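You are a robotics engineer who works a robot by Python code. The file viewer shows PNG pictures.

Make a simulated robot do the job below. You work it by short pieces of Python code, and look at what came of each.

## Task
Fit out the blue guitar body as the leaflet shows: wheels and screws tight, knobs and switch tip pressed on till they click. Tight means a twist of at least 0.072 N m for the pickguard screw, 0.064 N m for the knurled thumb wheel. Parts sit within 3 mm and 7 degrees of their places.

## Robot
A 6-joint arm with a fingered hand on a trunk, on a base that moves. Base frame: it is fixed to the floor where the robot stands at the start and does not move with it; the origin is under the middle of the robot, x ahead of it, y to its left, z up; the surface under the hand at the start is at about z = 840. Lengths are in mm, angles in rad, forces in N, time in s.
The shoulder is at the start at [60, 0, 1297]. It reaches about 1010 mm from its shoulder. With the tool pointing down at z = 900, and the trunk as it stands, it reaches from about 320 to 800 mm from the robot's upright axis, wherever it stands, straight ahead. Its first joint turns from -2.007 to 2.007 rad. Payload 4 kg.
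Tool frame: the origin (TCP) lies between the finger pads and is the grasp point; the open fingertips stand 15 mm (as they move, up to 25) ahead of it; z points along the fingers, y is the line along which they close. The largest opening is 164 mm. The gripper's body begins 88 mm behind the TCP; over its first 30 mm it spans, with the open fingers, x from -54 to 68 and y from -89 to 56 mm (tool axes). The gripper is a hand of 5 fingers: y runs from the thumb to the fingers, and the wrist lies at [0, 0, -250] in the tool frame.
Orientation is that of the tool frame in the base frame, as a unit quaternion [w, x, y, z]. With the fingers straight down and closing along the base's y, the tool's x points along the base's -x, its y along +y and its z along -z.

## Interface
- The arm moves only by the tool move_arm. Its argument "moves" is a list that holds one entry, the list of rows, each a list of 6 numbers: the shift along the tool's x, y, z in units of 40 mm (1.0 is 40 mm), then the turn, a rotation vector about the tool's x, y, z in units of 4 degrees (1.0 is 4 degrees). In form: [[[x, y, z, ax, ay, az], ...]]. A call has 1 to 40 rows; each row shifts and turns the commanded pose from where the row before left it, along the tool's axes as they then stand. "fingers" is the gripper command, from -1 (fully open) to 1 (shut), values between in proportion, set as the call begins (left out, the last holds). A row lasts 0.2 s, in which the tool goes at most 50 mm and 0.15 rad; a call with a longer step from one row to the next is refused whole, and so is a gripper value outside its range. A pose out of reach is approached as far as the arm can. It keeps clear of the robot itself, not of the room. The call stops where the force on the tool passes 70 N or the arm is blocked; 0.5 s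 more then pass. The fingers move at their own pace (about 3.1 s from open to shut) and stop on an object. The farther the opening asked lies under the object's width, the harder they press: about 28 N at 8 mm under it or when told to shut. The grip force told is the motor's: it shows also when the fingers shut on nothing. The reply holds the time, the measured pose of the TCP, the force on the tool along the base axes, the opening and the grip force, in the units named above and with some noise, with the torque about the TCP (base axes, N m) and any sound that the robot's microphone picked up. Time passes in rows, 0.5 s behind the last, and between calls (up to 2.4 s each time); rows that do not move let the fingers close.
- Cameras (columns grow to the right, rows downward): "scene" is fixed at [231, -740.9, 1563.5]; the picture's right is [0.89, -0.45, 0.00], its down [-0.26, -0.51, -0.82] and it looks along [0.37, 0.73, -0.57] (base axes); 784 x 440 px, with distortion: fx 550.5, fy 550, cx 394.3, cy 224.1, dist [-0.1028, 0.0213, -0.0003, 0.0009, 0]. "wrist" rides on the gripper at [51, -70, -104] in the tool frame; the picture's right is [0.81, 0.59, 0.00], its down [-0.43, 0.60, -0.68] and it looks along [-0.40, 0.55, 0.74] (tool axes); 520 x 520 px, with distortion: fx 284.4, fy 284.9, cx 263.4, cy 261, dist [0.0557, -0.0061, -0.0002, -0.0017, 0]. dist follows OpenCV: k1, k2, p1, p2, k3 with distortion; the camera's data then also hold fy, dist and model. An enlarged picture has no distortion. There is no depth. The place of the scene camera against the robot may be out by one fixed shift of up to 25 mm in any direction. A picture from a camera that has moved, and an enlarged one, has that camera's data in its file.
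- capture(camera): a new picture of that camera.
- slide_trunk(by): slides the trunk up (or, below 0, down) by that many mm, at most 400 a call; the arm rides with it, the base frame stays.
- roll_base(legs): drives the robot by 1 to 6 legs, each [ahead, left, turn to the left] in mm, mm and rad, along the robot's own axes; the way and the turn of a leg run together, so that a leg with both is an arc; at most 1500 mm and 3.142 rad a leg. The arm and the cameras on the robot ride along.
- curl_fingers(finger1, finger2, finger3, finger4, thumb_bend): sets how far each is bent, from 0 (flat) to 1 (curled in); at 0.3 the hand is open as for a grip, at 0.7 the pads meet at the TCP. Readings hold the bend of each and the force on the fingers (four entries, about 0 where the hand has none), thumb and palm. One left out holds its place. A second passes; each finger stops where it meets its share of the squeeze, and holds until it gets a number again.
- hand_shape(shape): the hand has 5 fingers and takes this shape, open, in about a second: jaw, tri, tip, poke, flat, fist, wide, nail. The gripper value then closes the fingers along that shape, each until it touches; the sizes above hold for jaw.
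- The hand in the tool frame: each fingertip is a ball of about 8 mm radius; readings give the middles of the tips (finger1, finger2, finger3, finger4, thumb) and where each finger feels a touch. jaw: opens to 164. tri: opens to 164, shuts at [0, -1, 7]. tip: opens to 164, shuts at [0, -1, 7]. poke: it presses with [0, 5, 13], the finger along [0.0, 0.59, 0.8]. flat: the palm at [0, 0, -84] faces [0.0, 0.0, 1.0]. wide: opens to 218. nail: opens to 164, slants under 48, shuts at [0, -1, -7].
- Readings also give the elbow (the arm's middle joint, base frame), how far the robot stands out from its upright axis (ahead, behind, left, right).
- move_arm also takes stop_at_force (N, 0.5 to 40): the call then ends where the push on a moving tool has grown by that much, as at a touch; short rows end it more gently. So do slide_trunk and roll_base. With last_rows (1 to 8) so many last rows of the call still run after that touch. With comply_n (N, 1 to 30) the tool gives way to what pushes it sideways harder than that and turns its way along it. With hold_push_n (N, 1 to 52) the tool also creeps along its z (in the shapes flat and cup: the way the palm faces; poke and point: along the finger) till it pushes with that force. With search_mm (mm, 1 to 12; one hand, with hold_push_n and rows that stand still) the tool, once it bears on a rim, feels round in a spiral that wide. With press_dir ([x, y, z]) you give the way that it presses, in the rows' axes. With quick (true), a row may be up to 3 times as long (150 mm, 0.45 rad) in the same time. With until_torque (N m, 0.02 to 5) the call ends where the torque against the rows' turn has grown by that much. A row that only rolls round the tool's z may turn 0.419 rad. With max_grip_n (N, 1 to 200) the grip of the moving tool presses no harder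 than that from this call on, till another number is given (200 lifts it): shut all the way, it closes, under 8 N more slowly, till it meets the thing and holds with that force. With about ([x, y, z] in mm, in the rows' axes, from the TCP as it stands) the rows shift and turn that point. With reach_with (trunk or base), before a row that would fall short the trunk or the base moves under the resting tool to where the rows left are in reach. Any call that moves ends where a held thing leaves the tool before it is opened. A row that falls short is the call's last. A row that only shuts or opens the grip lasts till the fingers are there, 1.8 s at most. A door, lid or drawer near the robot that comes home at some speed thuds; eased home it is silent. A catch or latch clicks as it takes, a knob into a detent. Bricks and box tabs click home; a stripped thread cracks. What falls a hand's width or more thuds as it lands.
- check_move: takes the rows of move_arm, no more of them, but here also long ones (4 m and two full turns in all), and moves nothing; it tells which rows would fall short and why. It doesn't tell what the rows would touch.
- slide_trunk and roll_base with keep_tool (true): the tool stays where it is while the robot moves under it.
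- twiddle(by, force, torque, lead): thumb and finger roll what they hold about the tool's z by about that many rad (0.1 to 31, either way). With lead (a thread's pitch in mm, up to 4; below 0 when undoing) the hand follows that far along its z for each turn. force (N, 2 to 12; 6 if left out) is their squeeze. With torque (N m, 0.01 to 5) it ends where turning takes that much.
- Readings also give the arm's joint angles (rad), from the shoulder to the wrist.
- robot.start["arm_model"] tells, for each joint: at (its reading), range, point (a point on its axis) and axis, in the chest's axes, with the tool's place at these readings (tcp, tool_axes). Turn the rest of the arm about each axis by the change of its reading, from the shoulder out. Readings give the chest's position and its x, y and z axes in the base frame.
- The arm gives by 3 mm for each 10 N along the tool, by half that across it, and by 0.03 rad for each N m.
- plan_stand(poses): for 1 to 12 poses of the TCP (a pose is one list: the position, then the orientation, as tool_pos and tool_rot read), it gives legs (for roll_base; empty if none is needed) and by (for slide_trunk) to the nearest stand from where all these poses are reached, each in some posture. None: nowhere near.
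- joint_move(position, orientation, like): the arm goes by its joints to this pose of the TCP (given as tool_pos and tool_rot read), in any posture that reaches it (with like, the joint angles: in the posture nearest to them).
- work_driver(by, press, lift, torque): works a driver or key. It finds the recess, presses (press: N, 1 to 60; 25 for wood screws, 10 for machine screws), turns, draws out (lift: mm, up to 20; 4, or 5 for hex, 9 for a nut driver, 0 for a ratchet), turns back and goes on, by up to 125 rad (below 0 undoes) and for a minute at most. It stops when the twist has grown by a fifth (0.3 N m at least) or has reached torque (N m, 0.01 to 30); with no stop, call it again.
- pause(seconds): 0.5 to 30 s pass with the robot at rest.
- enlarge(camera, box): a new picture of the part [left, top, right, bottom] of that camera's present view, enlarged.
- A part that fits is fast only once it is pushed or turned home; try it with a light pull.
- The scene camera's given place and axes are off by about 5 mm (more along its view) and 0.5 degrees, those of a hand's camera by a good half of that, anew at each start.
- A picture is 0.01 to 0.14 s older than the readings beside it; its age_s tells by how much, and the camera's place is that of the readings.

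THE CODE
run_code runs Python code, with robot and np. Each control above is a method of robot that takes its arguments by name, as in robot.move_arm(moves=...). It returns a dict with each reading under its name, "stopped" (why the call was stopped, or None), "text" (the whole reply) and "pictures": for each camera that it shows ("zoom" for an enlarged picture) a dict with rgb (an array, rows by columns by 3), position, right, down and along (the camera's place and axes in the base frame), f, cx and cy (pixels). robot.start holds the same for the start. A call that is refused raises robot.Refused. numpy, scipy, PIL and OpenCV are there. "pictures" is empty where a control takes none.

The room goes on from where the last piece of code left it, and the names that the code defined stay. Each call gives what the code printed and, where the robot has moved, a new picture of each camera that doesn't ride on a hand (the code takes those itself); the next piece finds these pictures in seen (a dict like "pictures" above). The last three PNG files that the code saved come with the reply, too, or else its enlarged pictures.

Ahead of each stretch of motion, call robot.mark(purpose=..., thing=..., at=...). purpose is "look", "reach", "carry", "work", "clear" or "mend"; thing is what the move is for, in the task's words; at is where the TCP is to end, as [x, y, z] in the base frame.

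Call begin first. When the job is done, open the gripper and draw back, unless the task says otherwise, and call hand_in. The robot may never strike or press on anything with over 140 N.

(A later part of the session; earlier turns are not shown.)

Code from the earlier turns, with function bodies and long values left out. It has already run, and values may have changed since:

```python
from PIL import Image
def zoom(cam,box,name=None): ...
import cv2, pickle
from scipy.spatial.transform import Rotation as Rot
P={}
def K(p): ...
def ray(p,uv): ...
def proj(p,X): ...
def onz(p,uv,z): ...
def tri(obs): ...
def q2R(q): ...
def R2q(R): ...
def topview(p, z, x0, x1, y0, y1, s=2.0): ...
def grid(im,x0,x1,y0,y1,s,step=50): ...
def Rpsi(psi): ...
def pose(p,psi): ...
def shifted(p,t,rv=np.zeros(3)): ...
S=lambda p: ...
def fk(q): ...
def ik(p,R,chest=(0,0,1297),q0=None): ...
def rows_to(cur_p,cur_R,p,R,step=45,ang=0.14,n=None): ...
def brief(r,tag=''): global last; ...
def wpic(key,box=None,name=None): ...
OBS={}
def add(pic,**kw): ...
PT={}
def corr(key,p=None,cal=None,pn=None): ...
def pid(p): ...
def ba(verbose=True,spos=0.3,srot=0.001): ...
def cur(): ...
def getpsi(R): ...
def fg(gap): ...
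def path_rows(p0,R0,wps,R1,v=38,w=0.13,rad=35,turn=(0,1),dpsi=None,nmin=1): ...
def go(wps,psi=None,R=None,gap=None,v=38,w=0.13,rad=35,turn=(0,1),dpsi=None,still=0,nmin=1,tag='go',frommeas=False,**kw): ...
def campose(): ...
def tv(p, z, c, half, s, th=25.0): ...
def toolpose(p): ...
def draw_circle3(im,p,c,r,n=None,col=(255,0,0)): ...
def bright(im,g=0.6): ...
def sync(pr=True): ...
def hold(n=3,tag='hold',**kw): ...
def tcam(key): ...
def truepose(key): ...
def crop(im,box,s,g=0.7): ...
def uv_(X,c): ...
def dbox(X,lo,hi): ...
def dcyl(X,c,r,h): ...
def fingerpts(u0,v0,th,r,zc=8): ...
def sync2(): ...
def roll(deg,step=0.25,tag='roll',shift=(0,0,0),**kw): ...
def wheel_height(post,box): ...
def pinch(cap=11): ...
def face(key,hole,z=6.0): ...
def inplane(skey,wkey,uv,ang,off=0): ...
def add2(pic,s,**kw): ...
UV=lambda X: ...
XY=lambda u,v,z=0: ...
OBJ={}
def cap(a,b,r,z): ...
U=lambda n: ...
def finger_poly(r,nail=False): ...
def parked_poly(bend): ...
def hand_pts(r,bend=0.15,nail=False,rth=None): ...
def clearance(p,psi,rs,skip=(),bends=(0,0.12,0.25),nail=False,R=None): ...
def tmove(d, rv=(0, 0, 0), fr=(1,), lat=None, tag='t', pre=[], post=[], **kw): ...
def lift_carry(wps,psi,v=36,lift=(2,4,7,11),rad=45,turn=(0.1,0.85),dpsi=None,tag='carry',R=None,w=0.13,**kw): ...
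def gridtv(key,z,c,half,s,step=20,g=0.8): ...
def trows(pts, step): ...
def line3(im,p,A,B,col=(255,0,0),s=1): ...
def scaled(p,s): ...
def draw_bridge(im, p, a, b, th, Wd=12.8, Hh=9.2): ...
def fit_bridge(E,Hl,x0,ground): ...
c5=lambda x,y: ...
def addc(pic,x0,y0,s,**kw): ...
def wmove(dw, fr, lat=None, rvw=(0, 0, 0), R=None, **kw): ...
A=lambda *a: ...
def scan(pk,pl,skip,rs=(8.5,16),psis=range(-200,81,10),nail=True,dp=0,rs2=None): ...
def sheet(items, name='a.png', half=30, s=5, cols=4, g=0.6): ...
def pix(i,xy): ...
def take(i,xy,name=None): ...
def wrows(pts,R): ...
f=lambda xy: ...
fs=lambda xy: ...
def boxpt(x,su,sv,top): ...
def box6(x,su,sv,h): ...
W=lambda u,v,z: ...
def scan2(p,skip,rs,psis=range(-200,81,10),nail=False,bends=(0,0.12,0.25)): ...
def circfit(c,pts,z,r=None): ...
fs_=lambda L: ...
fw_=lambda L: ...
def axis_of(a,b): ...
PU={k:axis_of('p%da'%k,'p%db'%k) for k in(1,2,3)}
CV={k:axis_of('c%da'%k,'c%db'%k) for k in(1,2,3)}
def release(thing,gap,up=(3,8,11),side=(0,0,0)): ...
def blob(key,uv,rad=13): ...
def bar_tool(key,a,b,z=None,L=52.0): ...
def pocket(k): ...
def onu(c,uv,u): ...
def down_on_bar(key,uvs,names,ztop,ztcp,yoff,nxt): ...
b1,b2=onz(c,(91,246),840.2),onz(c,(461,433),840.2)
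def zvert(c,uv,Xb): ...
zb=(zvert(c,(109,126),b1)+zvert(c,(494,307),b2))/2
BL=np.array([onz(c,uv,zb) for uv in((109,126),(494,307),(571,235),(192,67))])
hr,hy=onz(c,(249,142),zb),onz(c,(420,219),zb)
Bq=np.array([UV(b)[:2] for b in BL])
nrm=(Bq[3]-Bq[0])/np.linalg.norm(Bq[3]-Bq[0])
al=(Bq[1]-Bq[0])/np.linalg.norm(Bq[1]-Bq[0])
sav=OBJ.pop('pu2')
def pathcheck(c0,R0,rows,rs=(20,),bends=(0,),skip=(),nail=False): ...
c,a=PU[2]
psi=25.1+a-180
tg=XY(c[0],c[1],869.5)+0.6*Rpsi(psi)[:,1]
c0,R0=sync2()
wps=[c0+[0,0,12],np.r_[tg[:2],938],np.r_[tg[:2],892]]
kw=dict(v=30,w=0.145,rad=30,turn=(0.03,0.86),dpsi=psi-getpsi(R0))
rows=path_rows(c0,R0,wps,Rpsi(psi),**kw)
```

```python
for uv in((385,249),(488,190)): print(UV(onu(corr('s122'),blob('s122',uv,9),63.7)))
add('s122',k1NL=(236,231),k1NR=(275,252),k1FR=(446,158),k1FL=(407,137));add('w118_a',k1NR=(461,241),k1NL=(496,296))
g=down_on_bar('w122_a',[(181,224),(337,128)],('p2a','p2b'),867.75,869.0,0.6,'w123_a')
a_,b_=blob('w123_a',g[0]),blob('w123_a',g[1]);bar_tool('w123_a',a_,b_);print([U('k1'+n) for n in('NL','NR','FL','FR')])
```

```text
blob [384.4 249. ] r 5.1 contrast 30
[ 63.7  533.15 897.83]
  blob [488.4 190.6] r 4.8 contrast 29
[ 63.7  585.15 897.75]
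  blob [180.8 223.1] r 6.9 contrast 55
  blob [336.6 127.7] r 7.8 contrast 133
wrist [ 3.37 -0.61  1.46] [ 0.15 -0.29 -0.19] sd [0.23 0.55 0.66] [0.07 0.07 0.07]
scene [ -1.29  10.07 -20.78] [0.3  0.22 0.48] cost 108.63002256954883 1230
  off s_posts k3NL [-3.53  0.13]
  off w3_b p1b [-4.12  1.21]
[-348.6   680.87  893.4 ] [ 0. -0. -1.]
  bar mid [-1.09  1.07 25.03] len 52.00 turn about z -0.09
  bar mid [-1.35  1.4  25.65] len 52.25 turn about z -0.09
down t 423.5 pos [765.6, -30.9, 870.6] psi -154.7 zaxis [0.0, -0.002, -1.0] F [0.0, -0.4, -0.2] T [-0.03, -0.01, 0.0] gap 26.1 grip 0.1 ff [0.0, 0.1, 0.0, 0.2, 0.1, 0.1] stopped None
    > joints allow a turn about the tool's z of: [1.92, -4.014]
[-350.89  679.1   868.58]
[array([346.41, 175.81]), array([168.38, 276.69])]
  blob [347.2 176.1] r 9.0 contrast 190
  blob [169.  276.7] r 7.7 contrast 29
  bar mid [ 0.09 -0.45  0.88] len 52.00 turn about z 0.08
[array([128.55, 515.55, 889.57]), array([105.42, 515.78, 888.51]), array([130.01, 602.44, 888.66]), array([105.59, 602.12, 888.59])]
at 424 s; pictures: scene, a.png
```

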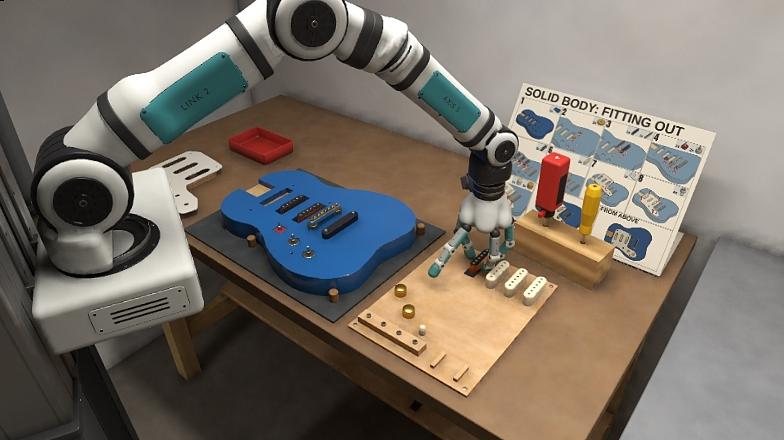

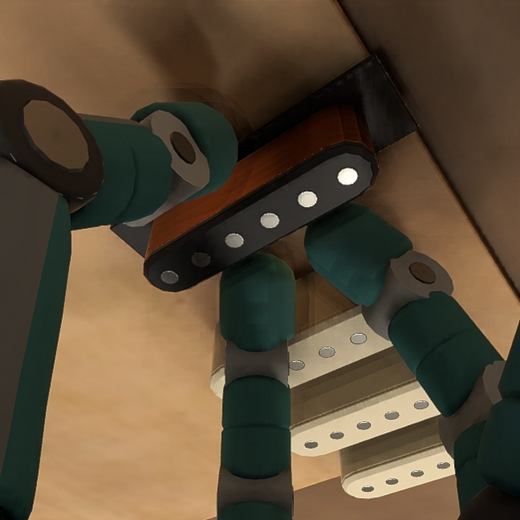

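```python
r=pinch(10)
wpic('w124_a',(130,130,390,390))
a_=blob('w124_a',(346,175));b_=blob('w124_a',(168,276));m,ang=bar_tool('w124_a',a_,b_)
pc,pa=np.array([117.65,559.15]),0.15
psi=25.1+pa+ang-180;tg=XY(pc[0]-1.2,pc[1],916)-Rpsi(psi)@np.r_[m[:2],0]
robot.mark(purpose='carry',thing='pickup',at=[float(x) for x in tg-[0,0,11]])
r=lift_carry([946,np.r_[tg[:2],946],tg],psi,v=33,lift=(2,4,7,10),rad=30,turn=(0.12,0.85))
print(r.get('touch'),r['fingertips']);del OBJ['pu2']
wpic('w125_a',(130,100,390,360),'b.png');P['s125']=zoom('scene',(205,160,335,233),'c.png')
a_=blob('w125_a',b_+[0,60]);b_=blob('w125_a',(346,235));m,ang=bar_tool('w125_a',a_,b_)
sheet([('w125_a','k1FL'),('w125_a','k1FR'),('w125_a','k2FR'),('w125_a','k2FL'),('w125_a','swT4'),('s125','k1NR'),('s125','k1NL'),('s125','k1FR')],g=0.5)
```

```text
pinch t 424.6 pos [765.5, -30.9, 870.5] psi -154.7 zaxis [0.0, -0.002, -1.0] F [0.6, 0.7, 0.1] T [0.0, -0.01, -0.05] gap 13.6 grip 10.4 ff [0.1, 3.7, 4.2, 0.0, 7.9, 0.1] stopped None
    > mean force: [-0.01, -0.04, 0.37]
    > touch: [-, [8.7, 6.9, 6.1], [-7.8, 6.4, 5.3], -, [0.3, -8.4, 5.3]]
    > joints allow a turn about the tool's z of: [1.92, -4.014]
flat t 425.6 pos [765.6, -31.0, 870.7] psi -154.7 zaxis [0.0, -0.002, -1.0] F [-0.7, -0.4, 0.0] T [0.01, 0.03, 0.01] gap 88.3 grip 9.2 ff [0.0, 4.5, 5.3, 0.0, 9.7, 0.0] stopped None
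    > mean force: [0.02, -0.15, 0.13]
    > touch: [-, [7.7, 5.5, 6.6], [-8.3, 5.5, 7.2], -, [0.0, -9.0, 5.2]]
     [[101.4, -33.0, -0.1], [7.8, 12.4, 7.0], [-8.1, 11.7, 6.0], [-109.8, -35.7, -8.7], [0.1, -14.0, 5.8]] [0.15, 0.67, 0.67, 0.08, 0.67]
  blob [347.8 176.8] r 9.0 contrast 179
  blob [169.8 277.7] r 7.7 contrast 35
  bar mid [ 0.15 -0.24  0.71] len 52.00 turn about z -0.06
carry t 430.5 pos [456.5, 340.2, 916.7] psi -154.6 zaxis [-0.001, 0.006, -1.0] F [0.1, 0.7, 0.0] T [-0.03, -0.01, -0.03] gap 88.1 grip 10.3 ff [0.0, 4.4, 5.4, 0.0, 9.5, 0.0] stopped None
    > touch: [-, [6.9, 5.5, 5.5], [-7.1, 5.2, 5.7], -, [0.4, -8.2, 6.5]]
    > joints allow a turn about the tool's z of: [1.047, -4.887]
    err [-0.42 -2.16  0.7 ] [0.15, 0.67, 0.67, 0.06, 0.67]
[None, [6.9, 5.5, 5.5], [-7.1, 5.2, 5.7], None, [0.4, -8.2, 6.5]] [[101.4, -33.0, -0.1], [7.8, 12.4, 7.0], [-7.4, 11.7, 5.7], [-111.3, -35.1, -9.4], [0.1, -14.0, 5.8]]
  blob [170.9 336.5] r 8.1 contrast 22
  blob [344.3 235.5] r 5.9 contrast 60
  bar mid [-0.95  0.78  2.43] len 52.00 turn about z -0.80
0 w125_a k1FL cross at [153, 154]
1 w125_a k1FR cross at [450, 154]
2 w125_a k2FR cross at [843, 151]
3 w125_a k2FL cross at [1053, 154]
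4 w125_a swT4 cross at [150, 690]
5 s125 k1NR cross at [453, 451]
6 s125 k1NL cross at [751, 453]
7 s125 k1FR cross at [1054, 454]
at 430 s; pictures: scene, b.png, c.png, a.png
```

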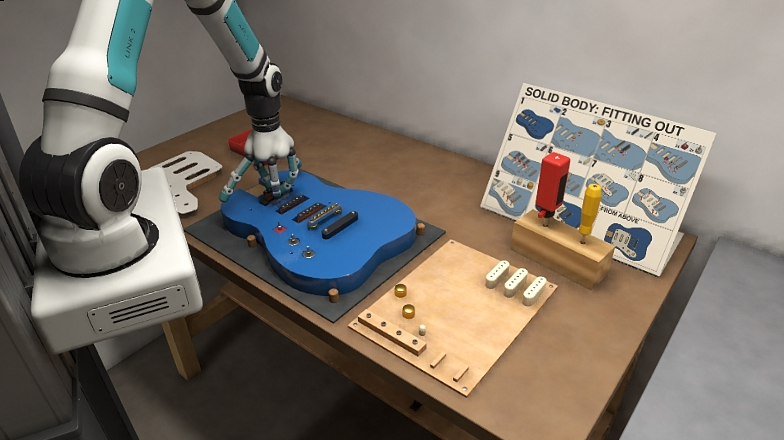

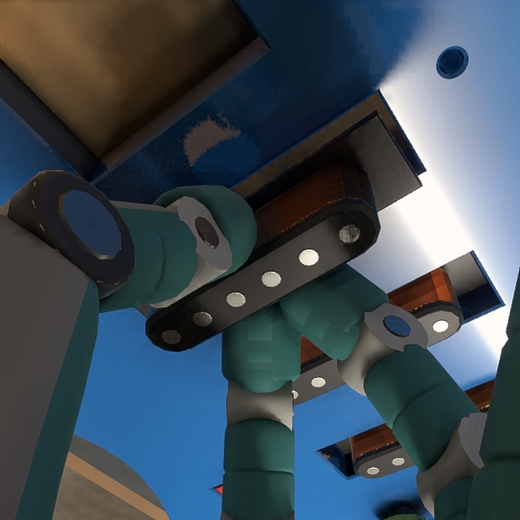

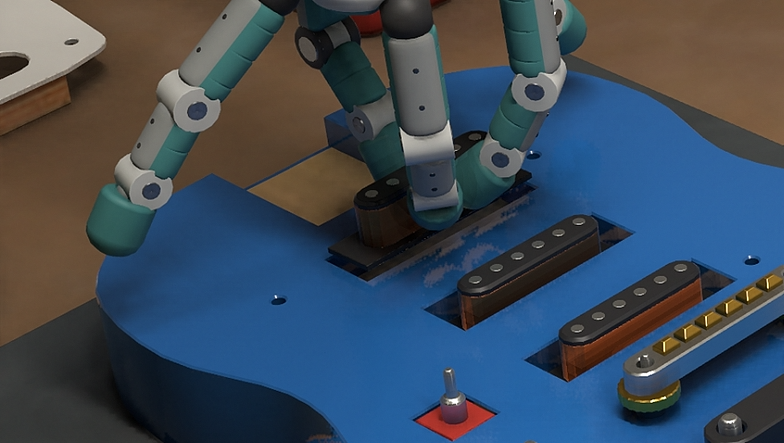

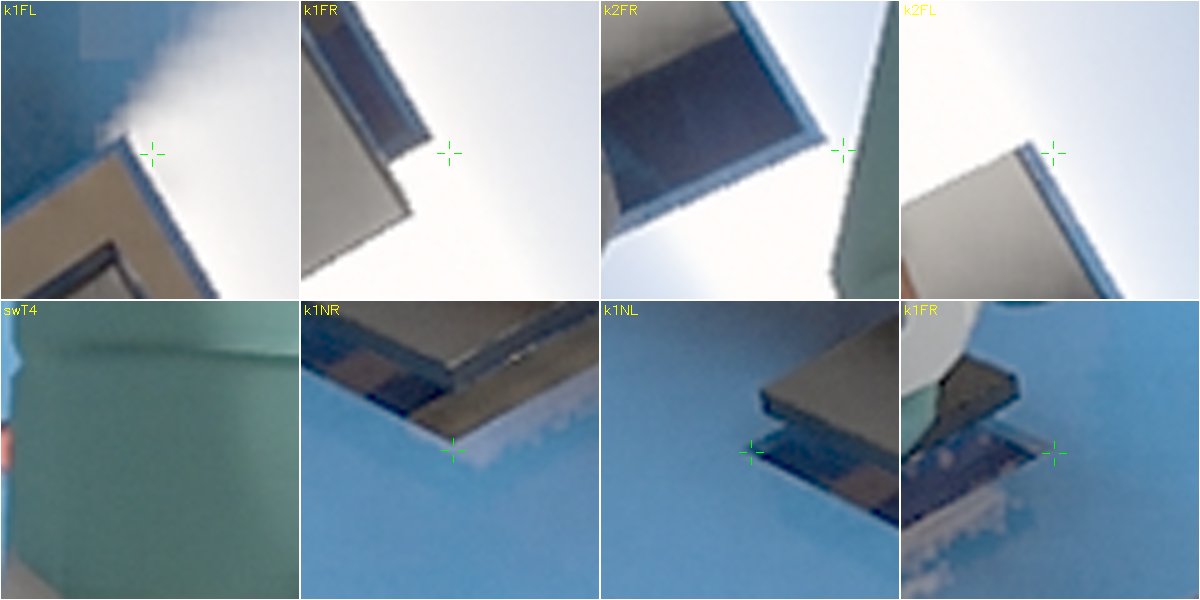

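```python
take(0,(125,133));take(1,(433,138));take(2,(827,139));take(3,(1030,140));add('w125_a',h_FL=(452.5,62.5),k3NL=(318,451))
take(1,(412,213),'bp3FR');take(7,(1017,374),'bp3FR');add('w125_a',po3N=a_);add('s125',po3N=blob('s125',(372,196),9))
ba(verbose=False,spos=0.8,srot=0.003)
p,R=truepose('w125_a');print(UV(p),getpsi(R),R[:,2])
for n in('bp3FR','po3N'): print(n,U(n),R.T@(PT[n]-p))
zf=U('bp3FR')[2];c=corr('s125')
Qp=np.array([UV(onz(corr('w125_a'),pix(0,(114,263)),zf)),U('bp3FR'),UV(onz(c,pix(6,(760,392)),zf)),UV(onz(c,pix(5,(447,371)),zf))]);print(Qp,Qp.mean(0))
d=(Qp[0]+Qp[1]-Qp[2]-Qp[3])/2;print(np.degrees(np.arctan2(d[0],d[1])))
print([U('k1'+n) for n in('NL','NR','FL','FR')])
m,ang=bar_tool('w125_a',a_,(349,234.5),1.0);print('by wrist',UV(p+R@m),getpsi(R)+180-25.1-ang)
```

```text
blob [371.  193.2] r 4.9 contrast 30
wrist [ 3.4  -0.57  1.43] [ 0.16 -0.29 -0.18] sd [0.23 0.55 0.66] [0.07 0.07 0.07]
scene [ -1.15   9.97 -20.63] [0.3  0.23 0.49] cost 111.97409304582244 1256
  off w3_b p1b [-4.09  1.22]
[117.01 557.46 915.9 ] -154.90214662861743 [-0.  0. -1.]
bp3FR [107.02 600.32 896.08] [42.83 10.07 19.85]
po3N [117.09 532.08 915.43] [-25.38  -0.08   0.43]
[[128.73 599.8  896.08]
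 [107.02 600.32 896.08]
 [126.   515.37 896.08]
 [104.4  515.58 896.08]] [116.54 557.77 896.08]
1.808816933200026
[array([128.62, 515.5 , 889.59]), array([105.5 , 515.73, 888.53]), array([130.2 , 602.42, 888.64]), array([105.67, 602.16, 888.62])]
  bar mid [0.27 0.09 1.  ] len 52.27 turn about z -0.37
by wrist [116.93 557.73 914.9 ] 0.365871643267136
at 430 s; pictures: none, as the robot has not moved
```

```python
rows=[[float(a) for a in np.r_[R.T@W(0.5,0.9,-0.7)/40,R.T@np.array([0,0,-0.3])/4]]]
r=wmove([0,0,-10.5],fr=(0.12,0.15,0.15,0.2,0.22,0.16),R=R,pre=rows,stop_at_force=3,tag='seat')
print(r.get('touch'),r['fingertips'])
wpic('w126_a',(130,100,390,360),'a.png');P['s126']=zoom('scene',(205,160,335,233),'b.png');print(UV(truepose('w126_a')[0]))
```

```text
seat t 432.2 pos [456.3, 341.7, 905.7] psi -155.2 zaxis [-0.005, 0.005, -1.0] F [0.4, 0.1, -0.5] T [0.0, -0.01, -0.03] gap 88.1 grip 9.9 ff [0.0, 4.6, 5.5, 0.0, 9.6, 0.0] stopped None
    > touch: [-, [8.2, 6.1, 5.3], [-7.3, 5.8, 4.9], -, [-0.9, -9.3, 5.6]]
    > joints allow a turn about the tool's z of: [1.047, -4.887]
[None, [8.2, 6.1, 5.3], [-7.3, 5.8, 4.9], None, [-0.9, -9.3, 5.6]] [[101.4, -33.0, -0.1], [7.8, 12.4, 7.0], [-7.4, 11.7, 5.7], [-111.3, -35.1, -9.4], [0.1, -14.0, 5.8]]
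[118.33 557.37 903.05]
at 432 s; pictures: scene, a.png, b.png
```

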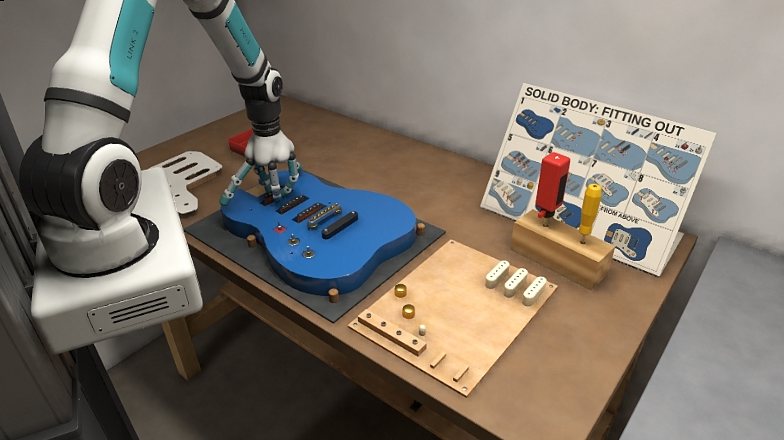

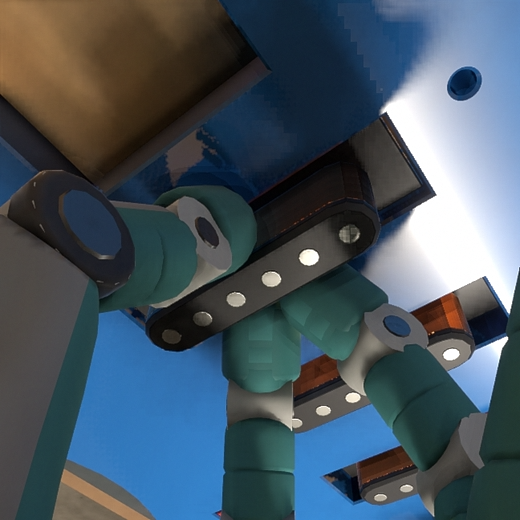

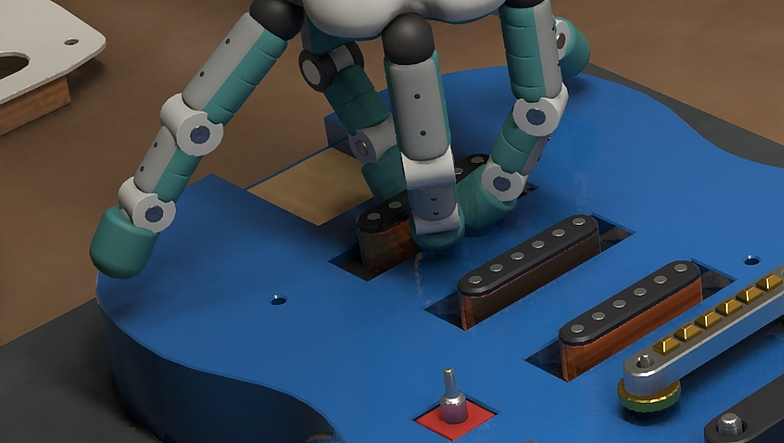

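```python
release('pickup',30,up=(3,8,14))
OBJ['puC']=[(A(117.7,533),A(117.7,585),7.5,898)]
c,a=CV[1];psi=25.1+a-180;tg=XY(c[0],c[1]-6,869.1)+0.3*Rpsi(psi)[:,1]
robot.mark(purpose='reach',thing='pickup cover',at=[float(x) for x in tg])
r=brief(robot.curl_fingers(finger1=0.3),'tuck');print(r['fingertips'],r['bend'])
c0,R0=sync2();wps=[c0+[0,0,14],np.r_[tg[:2],942],np.r_[tg[:2],893]]
kw=dict(v=36,rad=30)
rows=path_rows(c0,R0,wps,Rpsi(psi),**kw);print(len(rows),pathcheck(c0,R0,rows,rs=(23,),bends=(0.3,)),clearance(tg,psi,(23,),bends=(0.15,0.3),skip=('cov1',)))
```

```text
open t 434.5 pos [458.5, 342.3, 932.8] psi -155.2 zaxis [-0.003, 0.005, -1.0] F [0.5, -0.5, -0.5] T [-0.03, -0.01, -0.01] gap 31.0 grip 0.1 ff [0.1, 0.0, 0.0, 0.1, 0.0, 0.0] stopped None
    > joints allow a turn about the tool's z of: [1.047, -4.887]
tuck t 435.7 pos [458.2, 342.4, 932.5] psi -155.2 zaxis [-0.005, 0.005, -1.0] F [0.1, 0.7, -0.5] T [-0.01, -0.02, -0.01] gap 71.5 grip 0.0 ff [0.0, 0.1, 0.0, 0.0, 0.0, 0.1] stopped None
    > mean force: [0.07, -0.14, -0.19]
[[85.7, -28.1, 5.5], [13.3, 18.5, 5.7], [-13.3, 18.9, 5.5], [-113.2, -35.7, -11.0], [-0.2, -23.3, 5.9]] [0.29, 0.63, 0.63, 0.0, 0.62]
18 [(('f3', 'cov1', 12.3), 17), (('f1@0.30', 'dblock', 17.7), 16), (('f2', 'posts', 18.0), 4)] [('f2', 'cov2', -2.3), ('f3', 'cov2', -2.3), ('f1@0.15', 'dblock', 7.1), ('f1@0.30', 'dblock', 17.7)]
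at 436 s; pictures: scene
```

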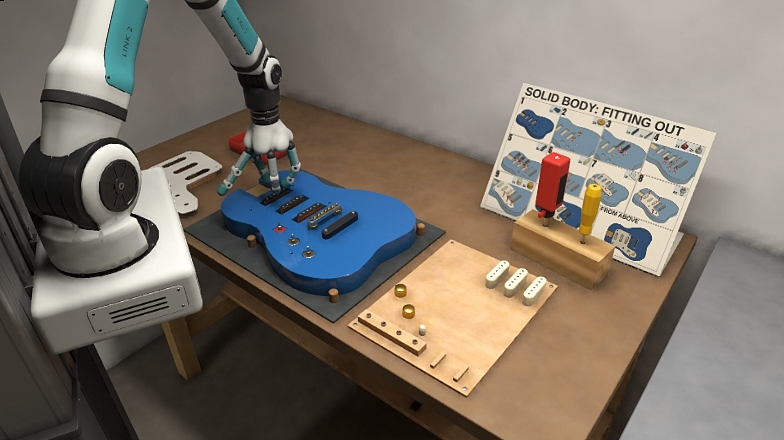

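```python
r=go(wps,psi=psi,**kw);print(r['fingertips'])
wpic('w127_a',(130,130,390,390),'a.png');P['s127']=zoom('scene',(235,165,365,238),'b.png')
print([proj(corr('w127_a'),PT[n]) for n in('c1a','c1b')])
```

```text
go t 439.8 pos [769.2, -81.0, 894.9] psi -154.6 zaxis [0.004, 0.001, -1.0] F [0.1, 0.4, -0.6] T [-0.01, -0.02, 0.01] gap 70.6 grip 0.1 ff [0.0, 0.1, 0.0, 0.1, 0.1, 0.1] stopped None
    > joints allow a turn about the tool's z of: [1.92, -4.014]
    err [3.2 0.8 1.9]
[[86.2, -27.9, 7.1], [13.3, 18.5, 5.7], [-13.3, 18.9, 5.5], [-113.2, -35.7, -11.0], [-0.2, -23.3, 5.9]]
[array([191.51, 211.34]), array([351.62, 113.38])]
at 440 s; pictures: scene, a.png, b.png
```

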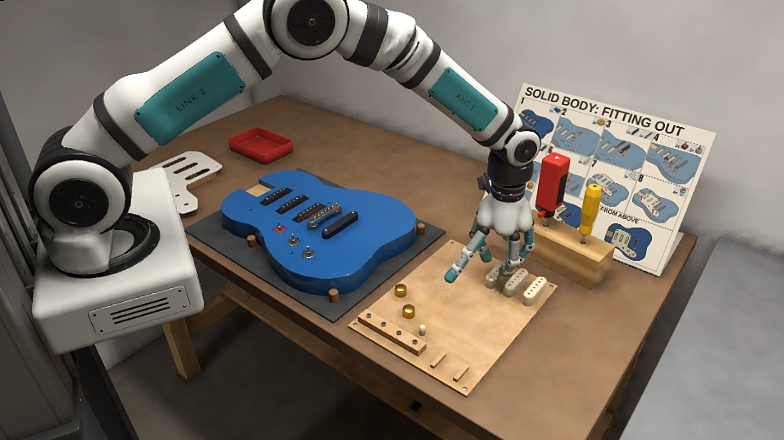

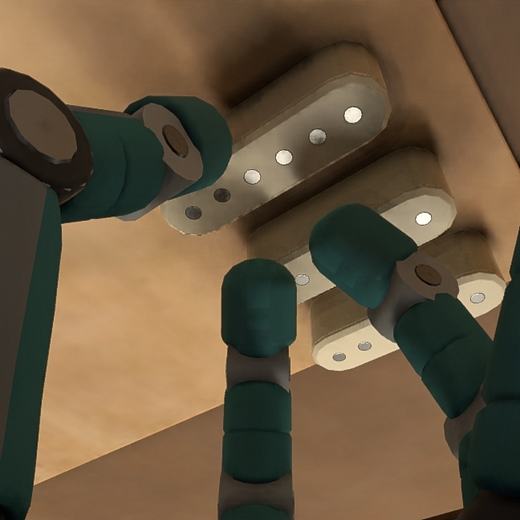

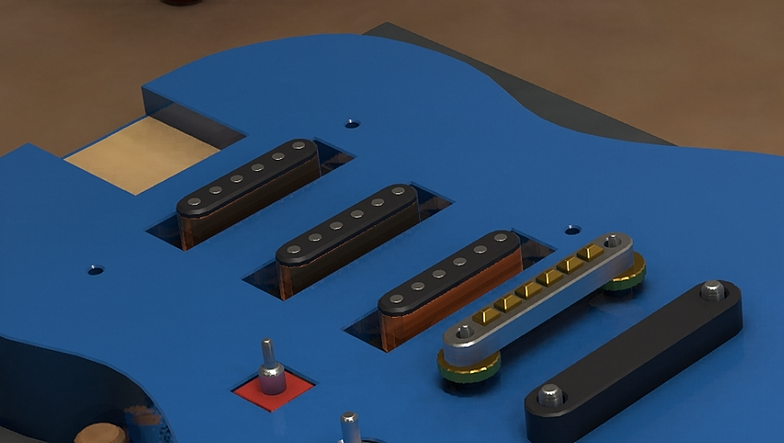

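```python
for k,uvs in(('A',((396,299),(500,238))),('B',((294,250),(398,190))),('C',((194,202),(298,146)))):
    for e,uv in zip('NF',uvs):
        b=blob('s127',uv,9);add('s127',**{'pl'+k+e:b});PT['pl'+k+e]=onz(corr('s127'),b,897.9);print(k,e,U('pl'+k+e))
a_=blob('w127_a',(193,212),11);b_=blob('w127_a',(353,115));add('w127_a',c1a=a_,c1b=b_,c2b=blob('w127_a',(424,218),11),c3b=(477.5,297.5),c3a=(339,357));ba(verbose=False,spos=0.8,srot=0.003)
p,R=truepose('w127_a');print(UV(p),R[:,2]);bar_tool('w127_a',a_,b_);m,ang=bar_tool('w127_a',a_,b_,p[2]-867.9)
Image.fromarray(np.hstack([gridtv('w127_a',865.5,(-415,672),(45,40),8,5),gridtv('s120',865.5,(-415,672),(45,40),8,5)])).save('a.png')
```

```text
blob [396.1 298.3] r 5.3 contrast 30
A N [ 10.12 533.57 897.9 ]
  blob [500.2 237.1] r 4.9 contrast 36
A F [  9.92 585.45 897.9 ]
  blob [293.4 249.1] r 5.2 contrast 30
B N [ 63.67 532.99 897.9 ]
  blob [397.9 190.5] r 4.9 contrast 30
B F [ 63.56 584.89 897.9 ]
  blob [193.8 201.2] r 5.0 contrast 29
C N [118.16 532.49 897.9 ]
  blob [298.2 145. ] r 4.8 contrast 33
C F [118.23 584.34 897.9 ]
  blob [193.2 212.5] r 7.4 contrast -36
  blob [352.5 114.6] r 8.0 contrast 131
  blob [423.  218.2] r 6.3 contrast 94
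wrist [ 3.39 -0.56  1.39] [ 0.16 -0.29 -0.18] sd [0.23 0.55 0.66] [0.06 0.07 0.06]
scene [ -1.17   9.92 -20.56] [0.3  0.23 0.49] cost 112.20491243970959 1272
  off w3_b p1b [-4.09  1.23]
[-398.26  661.06  893.33] [ 0.  0. -1.]
  bar mid [ 3.82  0.71 25.83] len 52.00 turn about z -0.09
  bar mid [ 3.98  0.5  25.43] len 51.84 turn about z -0.09
at 440 s; pictures: a.png
```

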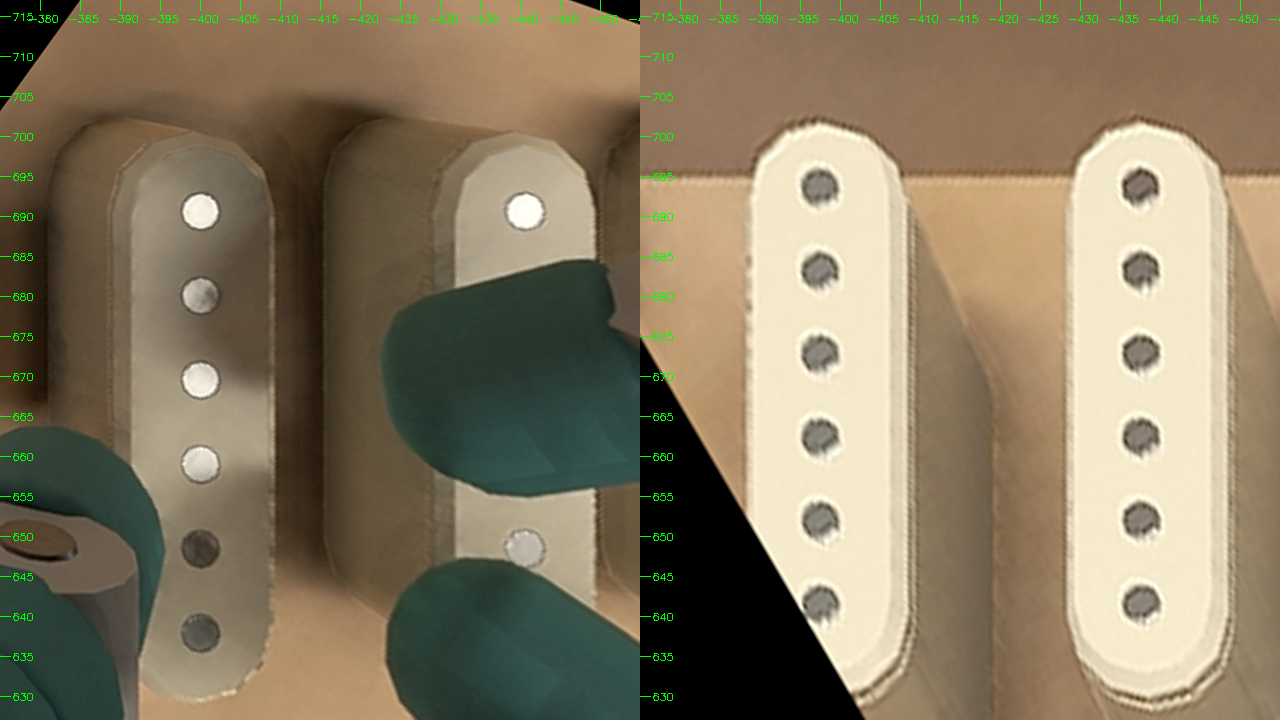

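```python
r=tmove((0,m[1]+0.3,p[2]-869.0),rv=(0,0,ang),fr=(0.1,0.27,0.3,0.22,0.11),lat=(0.6,0.4),stop_at_force=3,tag='down');print(r.get('touch'))
wpic('w128_a',(130,130,390,390),'a.png');p,R=truepose('w128_a');print(UV(p));t=tcam('w128_a');g=[proj(t,[4+s_*26,-0.3,p[2]-867.9]) for s_ in(1,-1)];print(g)
P['s128']=zoom('scene',(455,240,585,313),'b.png')
```

```text
down t 441.3 pos [768.6, -82.1, 868.1] psi -154.6 zaxis [0.006, 0.001, -1.0] F [0.0, -0.1, 0.3] T [0.01, 0.02, 0.02] gap 70.6 grip 0.1 ff [0.1, 0.1, 0.0, 0.0, 0.0, 0.0] stopped None
    > joints allow a turn about the tool's z of: [1.92, -4.014]
None
[-397.68  660.51  866.99]
[array([364.14, 172.03]), array([180.23, 275.38])]
at 441 s; pictures: scene, a.png, b.png
```

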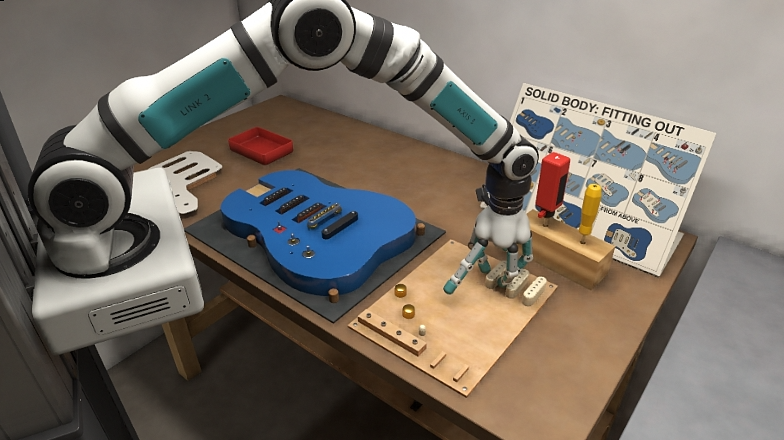

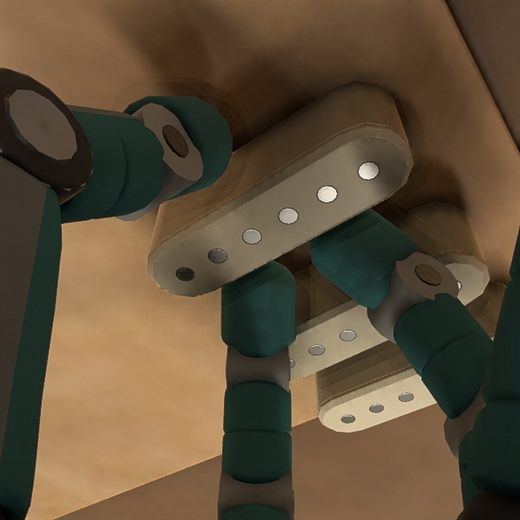

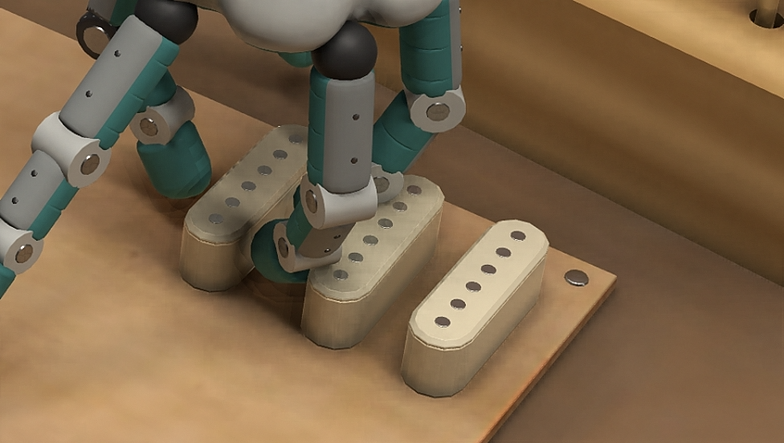

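```python
r=brief(robot.move_arm(moves=[[[0,0.6/40,-1.2/40,0,0,0]]+[[0.]*6]*2],fingers=1.0,max_grip_n=8),'pinch');print(r['fingertips'],r['bend'])
r=brief(robot.curl_fingers(finger1=0.25,finger4=0),'keep');print(r['fingertips'],r['bend'])
wpic('w129_a',(130,130,390,390),'a.png')
```

```text
pinch t 442.5 pos [769.0, -82.9, 870.3] psi -154.5 zaxis [0.006, 0.001, -1.0] F [-0.1, 1.1, -0.8] T [0.02, -0.01, -0.01] gap 20.3 grip 7.8 ff [0.2, 2.5, 2.9, 0.0, 5.3, 0.1] stopped None
    > mean force: [-0.58, 0.42, 0.27]
    > touch: [[112.3, -28.5, -10.3], [12.0, 8.9, 5.5], [-10.0, 8.3, 5.9], -, [-0.3, -11.9, 6.8]]
    > joints allow a turn about the tool's z of: [1.92, -4.014]
[[111.4, -35.9, -8.8], [10.3, 14.7, 5.4], [-10.3, 15.7, 5.2], [-109.9, -35.9, -8.3], [-0.1, -17.5, 6.0]] [0.03, 0.65, 0.65, 0.07, 0.65]
keep t 443.4 pos [768.9, -83.1, 870.2] psi -154.6 zaxis [0.004, 0.001, -1.0] F [1.0, -0.2, 0.2] T [-0.01, 0.01, 0.0] gap 84.3 grip 7.0 ff [0.0, 3.4, 4.3, 0.1, 7.8, 0.0] stopped None
    > mean force: [-0.11, 0.05, -0.18]
    > touch: [-, [9.6, 8.8, 6.0], [-10.3, 8.8, 5.9], -, [-0.5, -12.3, 7.3]]
[[98.1, -31.5, 0.1], [10.3, 14.7, 5.4], [-9.8, 13.8, 6.5], [-112.5, -35.4, -9.2], [-0.1, -17.5, 6.0]] [0.2, 0.65, 0.65, 0.0, 0.66]
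at 443 s; pictures: scene, a.png
```

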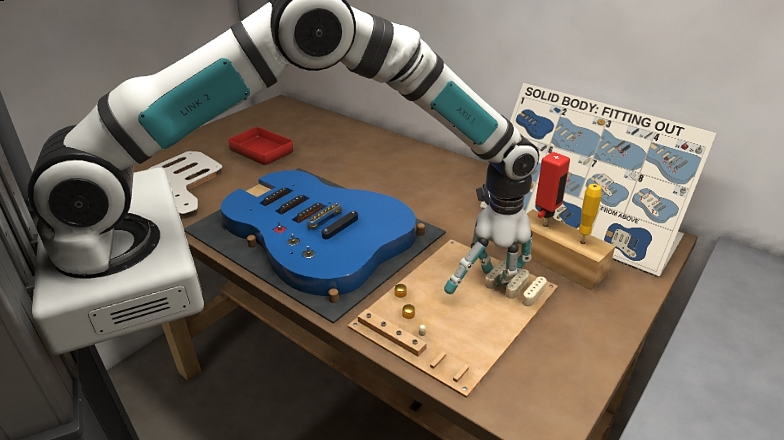

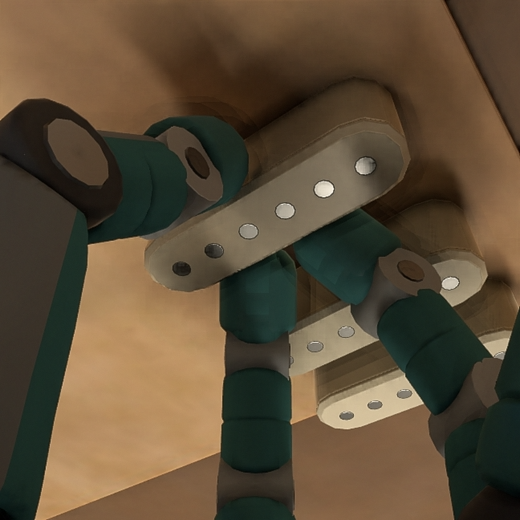

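```python
a_=blob('w129_a',(181,268),11);b_=blob('w129_a',(366,166));m,ang=bar_tool('w129_a',a_,b_)
def putarget(k):
    a,b=U('pl%sN'%k),U('pl%sF'%k);return (a+b)[:2]/2,np.degrees(np.arctan2(b[0]-a[0],b[1]-a[1]))
pc,pa=putarget('C');print(pc,pa)
psi=25.1+pa+ang-180;zt=898+3+23.3+m[2];tg=XY(pc[0]-0.5,pc[1]+0.5,zt)-Rpsi(psi)@np.r_[m[:2],0]
robot.mark(purpose='carry',thing='pickup cover',at=[float(x) for x in np.r_[tg[:2],905]])
r=lift_carry([946,np.r_[tg[:2],946],tg],psi,v=34,lift=(2,4,7,10),rad=30,turn=(0.12,0.85))
print(r.get('touch'),r['fingertips']);del OBJ['cov1']
wpic('w130_a',(130,100,390,360),'b.png');P['s130']=zoom('scene',(205,155,335,228),'c.png')
sheet([('w130_a','k1FL'),('w130_a','h_FL'),('w130_a','k2FR'),('w130_a','plBF'),('w130_a','plAN'),('w130_a','k3NL'),('s130','plCN'),('s130','plCF')],g=0.5)
```

```text
blob [181.4 268.6] r 7.9 contrast -48
  blob [362.4 166.5] r 7.6 contrast 55
  bar mid [ 3.75 -0.01  1.9 ] len 52.00 turn about z 0.14
[118.2  558.41] 0.07544542373943938
carry t 448.4 pos [452.6, 339.0, 925.7] psi -154.7 zaxis [0.0, 0.0, -1.0] F [0.4, -0.1, 0.2] T [-0.03, 0.0, 0.0] gap 82.4 grip 7.2 ff [0.0, 3.4, 4.1, 0.1, 7.6, 0.0] stopped None
    > touch: [-, [9.3, 9.1, 6.1], [-10.2, 8.2, 5.9], -, [-0.2, -12.5, 6.7]]
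    > joints allow a turn about the tool's z of: [1.047, -4.887]
    err [-0.22 -3.07 -0.5 ] [0.21, 0.65, 0.66, 0.0, 0.66]
[None, [9.3, 9.1, 6.1], [-10.2, 8.2, 5.9], None, [-0.2, -12.5, 6.7]] [[95.8, -31.6, 1.3], [10.3, 14.7, 5.4], [-9.8, 13.8, 6.5], [-112.8, -35.0, -11.1], [-0.1, -17.5, 6.0]]
0 w130_a k1FL cross at [151, 153]
1 w130_a h_FL cross at [450, 153]
2 w130_a k2FR cross at [819, 150]
3 w130_a plBF cross at [1050, 153]
4 w130_a plAN cross at [153, 452]
5 w130_a k3NL cross at [453, 451]
6 s130 plCN cross at [752, 450]
7 s130 plCF cross at [1050, 452]
at 448 s; pictures: scene, b.png, c.png, a.png
```

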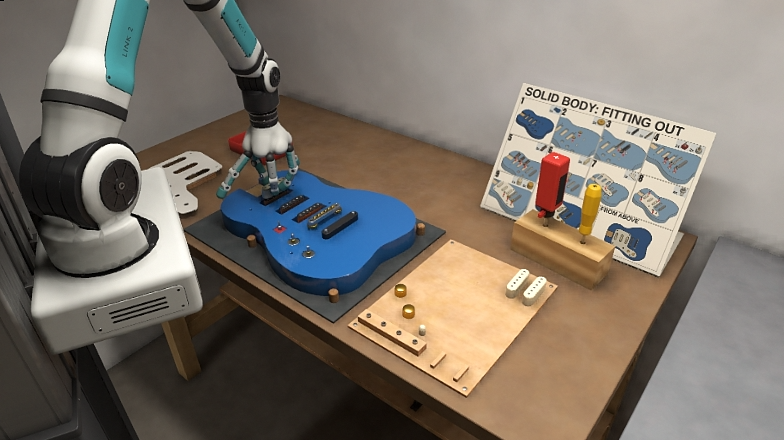

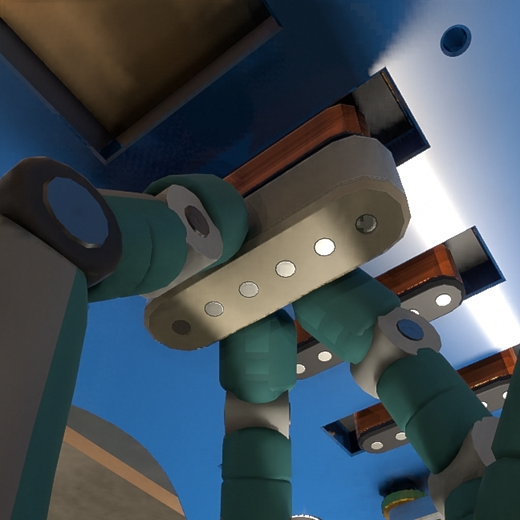

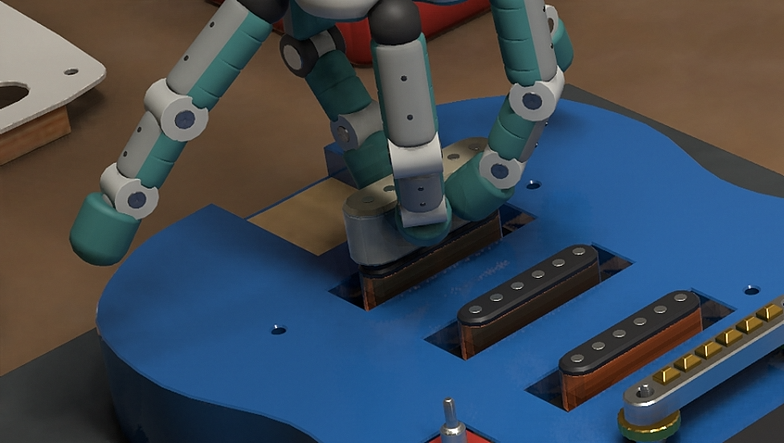

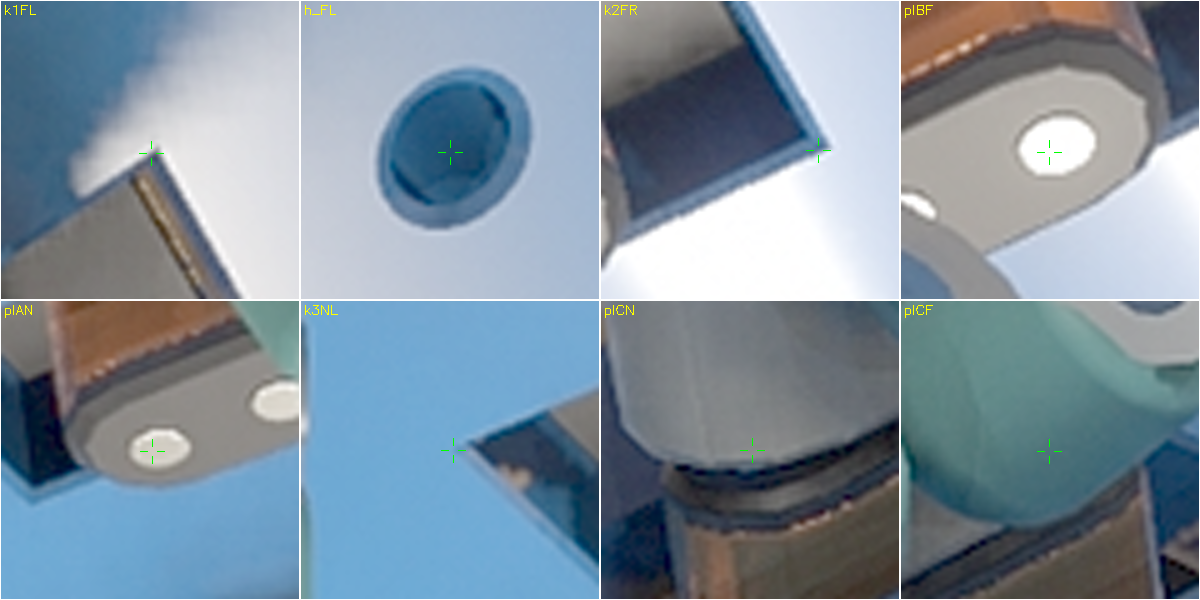

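```python
take(0,(157,145));take(1,(454,148));take(2,(829,149));take(3,(1057,146));take(4,(160,448));take(5,(459,445));add('w130_a',k1FR=(430.5,148))
sheet([('w130_a',(181,327)),('w130_a',(366,223.5)),('s130',(365,201)),('s130',(455,156))],g=0.7)
```

```text
0 w130_a (181, 327) cross at [152, 152]
1 w130_a (366, 223.5) cross at [452, 150]
2 s130 (365, 201) cross at [752, 152]
3 s130 (455, 156) cross at [1052, 152]
at 448 s; pictures: a.png
```

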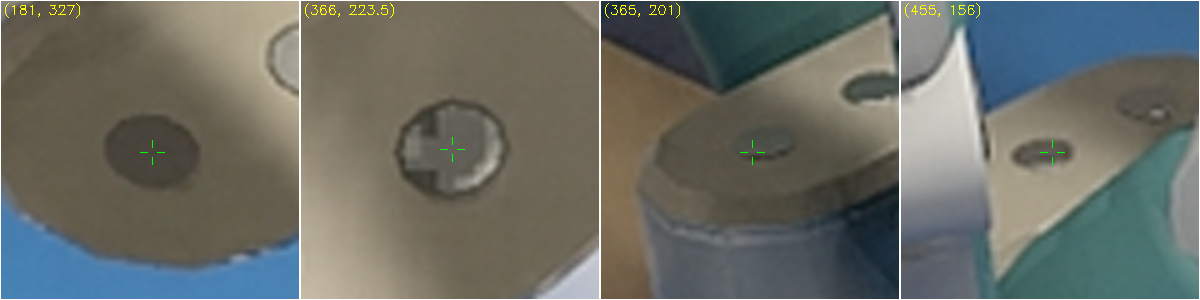

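```python
take(0,(152,151),'cv1N');take(1,(452,149),'cv1F');take(2,(764,144),'cv1N');take(3,(1146,105),'cv1F')
ba(verbose=False,spos=0.8,srot=0.003)
p,R=truepose('w130_a');print(UV(p),getpsi(R),R[:,2])
for n in('cv1N','cv1F'): print(n,U(n),R.T@(PT[n]-p))
m,ang=bar_tool('w130_a',OBS[('w130_a','cv1N')],OBS[('w130_a','cv1F')]);print(UV(p+R@m),getpsi(R)+180-25.1-ang)
print(U('plCN'),U('plCF'),'check B',U('plBF'),'A',U('plAN'))
# bottom rim of the cover's far end in the wrist picture, for its lean
c=corr('w130_a');q=scaled(c,2);im=bright(q['rgb'],0.6)
def stadium(cN,cF,r,z):
    d=(cF-cN)[:2];a0=np.arctan2(d[1],d[0]);t=np.linspace(-np.pi/2,np.pi/2,20)
    return np.vstack([np.c_[cF[0]+r*np.cos(a0+t),cF[1]+r*np.sin(a0+t),np.full(20,z)],np.c_[cN[0]-r*np.cos(a0+t),cN[1]-r*np.sin(a0+t),np.full(20,z)]])
def poly(im,q,X,col): cv2.polylines(im,[np.round(proj(q,X)*16).astype(np.int32)],True,col,1,cv2.LINE_AA,4)
zc=(PT['cv1N'][2]+PT['cv1F'][2])/2
poly(im,q,stadium(PT['cv1N'],PT['cv1F'],10,zc-23.3),(255,0,0));poly(im,q,stadium(PT['cv1N'],PT['cv1F'],10,zc-2.3),(255,255,0));poly(im,q,stadium(PT['plCN'],PT['plCF'],7.3,878),(0,255,0))
q2=scaled(corr('s130'),3);im2=bright(q2['rgb'],0.6);poly(im2,q2,stadium(PT['cv1N'],PT['cv1F'],10,zc-23.3),(255,0,0));poly(im2,q2,stadium(PT['plCN'],PT['plCF'],7.3,896.5),(0,255,0))
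Image.fromarray(np.hstack([im[130:730,260:900],im2[380:980,960:1600]])).save('a.png')
```

```text
wrist [ 3.39 -0.57  1.42] [ 0.16 -0.3  -0.18] sd [0.23 0.55 0.66] [0.06 0.07 0.06]
scene [ -1.16   9.97 -20.56] [0.3  0.23 0.49] cost 113.9135478939397 1304
  off w3_b p1b [-4.09  1.24]
[117.03 554.48 925.22] -154.7409696513861 [-0. -0. -1.]
cv1N [118.11 533.26 924.76] [-21.22  -1.15   0.5 ]
cv1F [117.55 585.22 924.15] [30.74 -0.44  1.02]
  bar mid [ 4.91 -1.01  0.37] len 52.00 turn about z 0.41
[118.05 559.39 924.84] -0.2525010574660023
[118.16 532.49 897.9 ] [118.23 584.34 897.9 ] check B [ 63.7  585.01 897.76] A [ 10.17 533.64 897.83]
at 448 s; pictures: a.png
```

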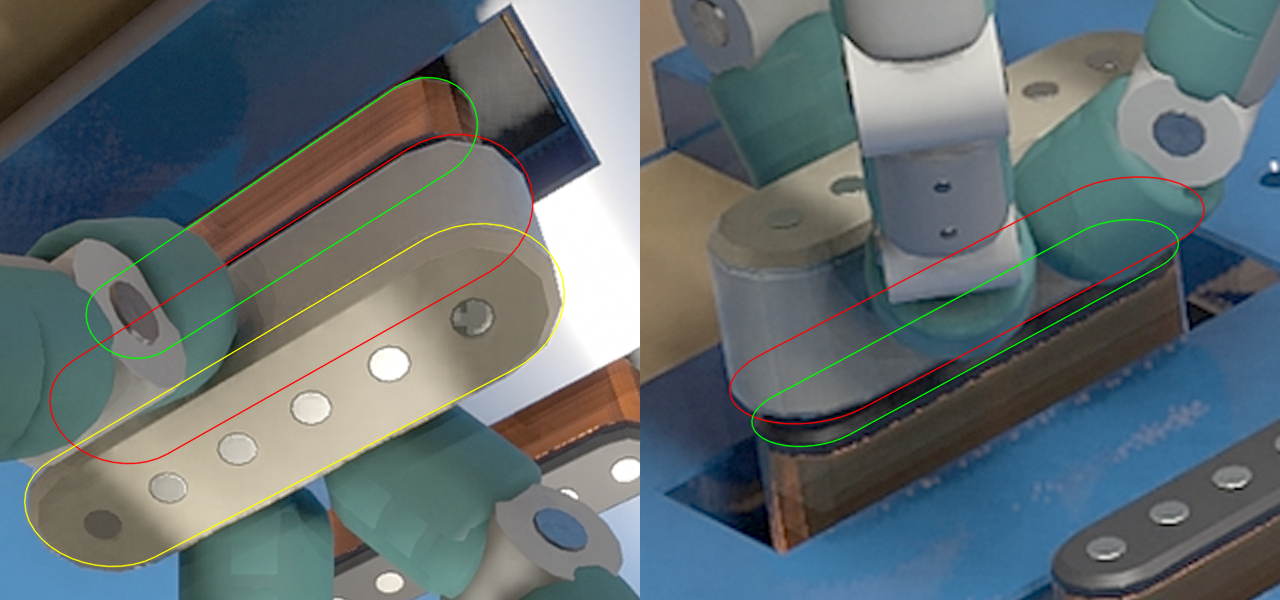

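```python
rows=[[float(a) for a in np.r_[R.T@W(0.2,-0.7,-0.7)/40,R.T@np.array([0,0,0.5])/4]]]
r=wmove([0,0,-19.5],fr=(0.07,0.09,0.12,0.2,0.22,0.18,0.12),R=R,pre=rows,stop_at_force=3,tag='seat')
print(r.get('touch'),r['fingertips'])
wpic('w131_a',(130,100,390,360),'a.png');P['s131']=zoom('scene',(205,160,335,233),'b.png');print(UV(truepose('w131_a')[0]))
```

```text
seat t 450.3 pos [451.7, 340.7, 906.7] psi -154.2 zaxis [-0.002, -0.002, -1.0] F [2.1, -0.5, 1.1] T [-0.05, -0.02, -0.01] gap 82.4 grip 8.3 ff [0.1, 4.1, 4.4, 0.0, 7.6, 0.0] stopped None
    > touch: [-, [9.6, 9.0, 5.9], [-9.1, 9.1, 5.7], -, [1.3, -11.7, 6.9]]
    > joints allow a turn about the tool's z of: [1.047, -4.887]
[None, [9.6, 9.0, 5.9], [-9.1, 9.1, 5.7], None, [1.3, -11.7, 6.9]] [[95.8, -31.6, 1.3], [10.3, 14.7, 5.4], [-9.8, 13.8, 6.5], [-112.8, -35.0, -11.1], [-0.1, -17.5, 6.0]]
[118.69 554.68 903.81]
at 450 s; pictures: scene, a.png, b.png
```

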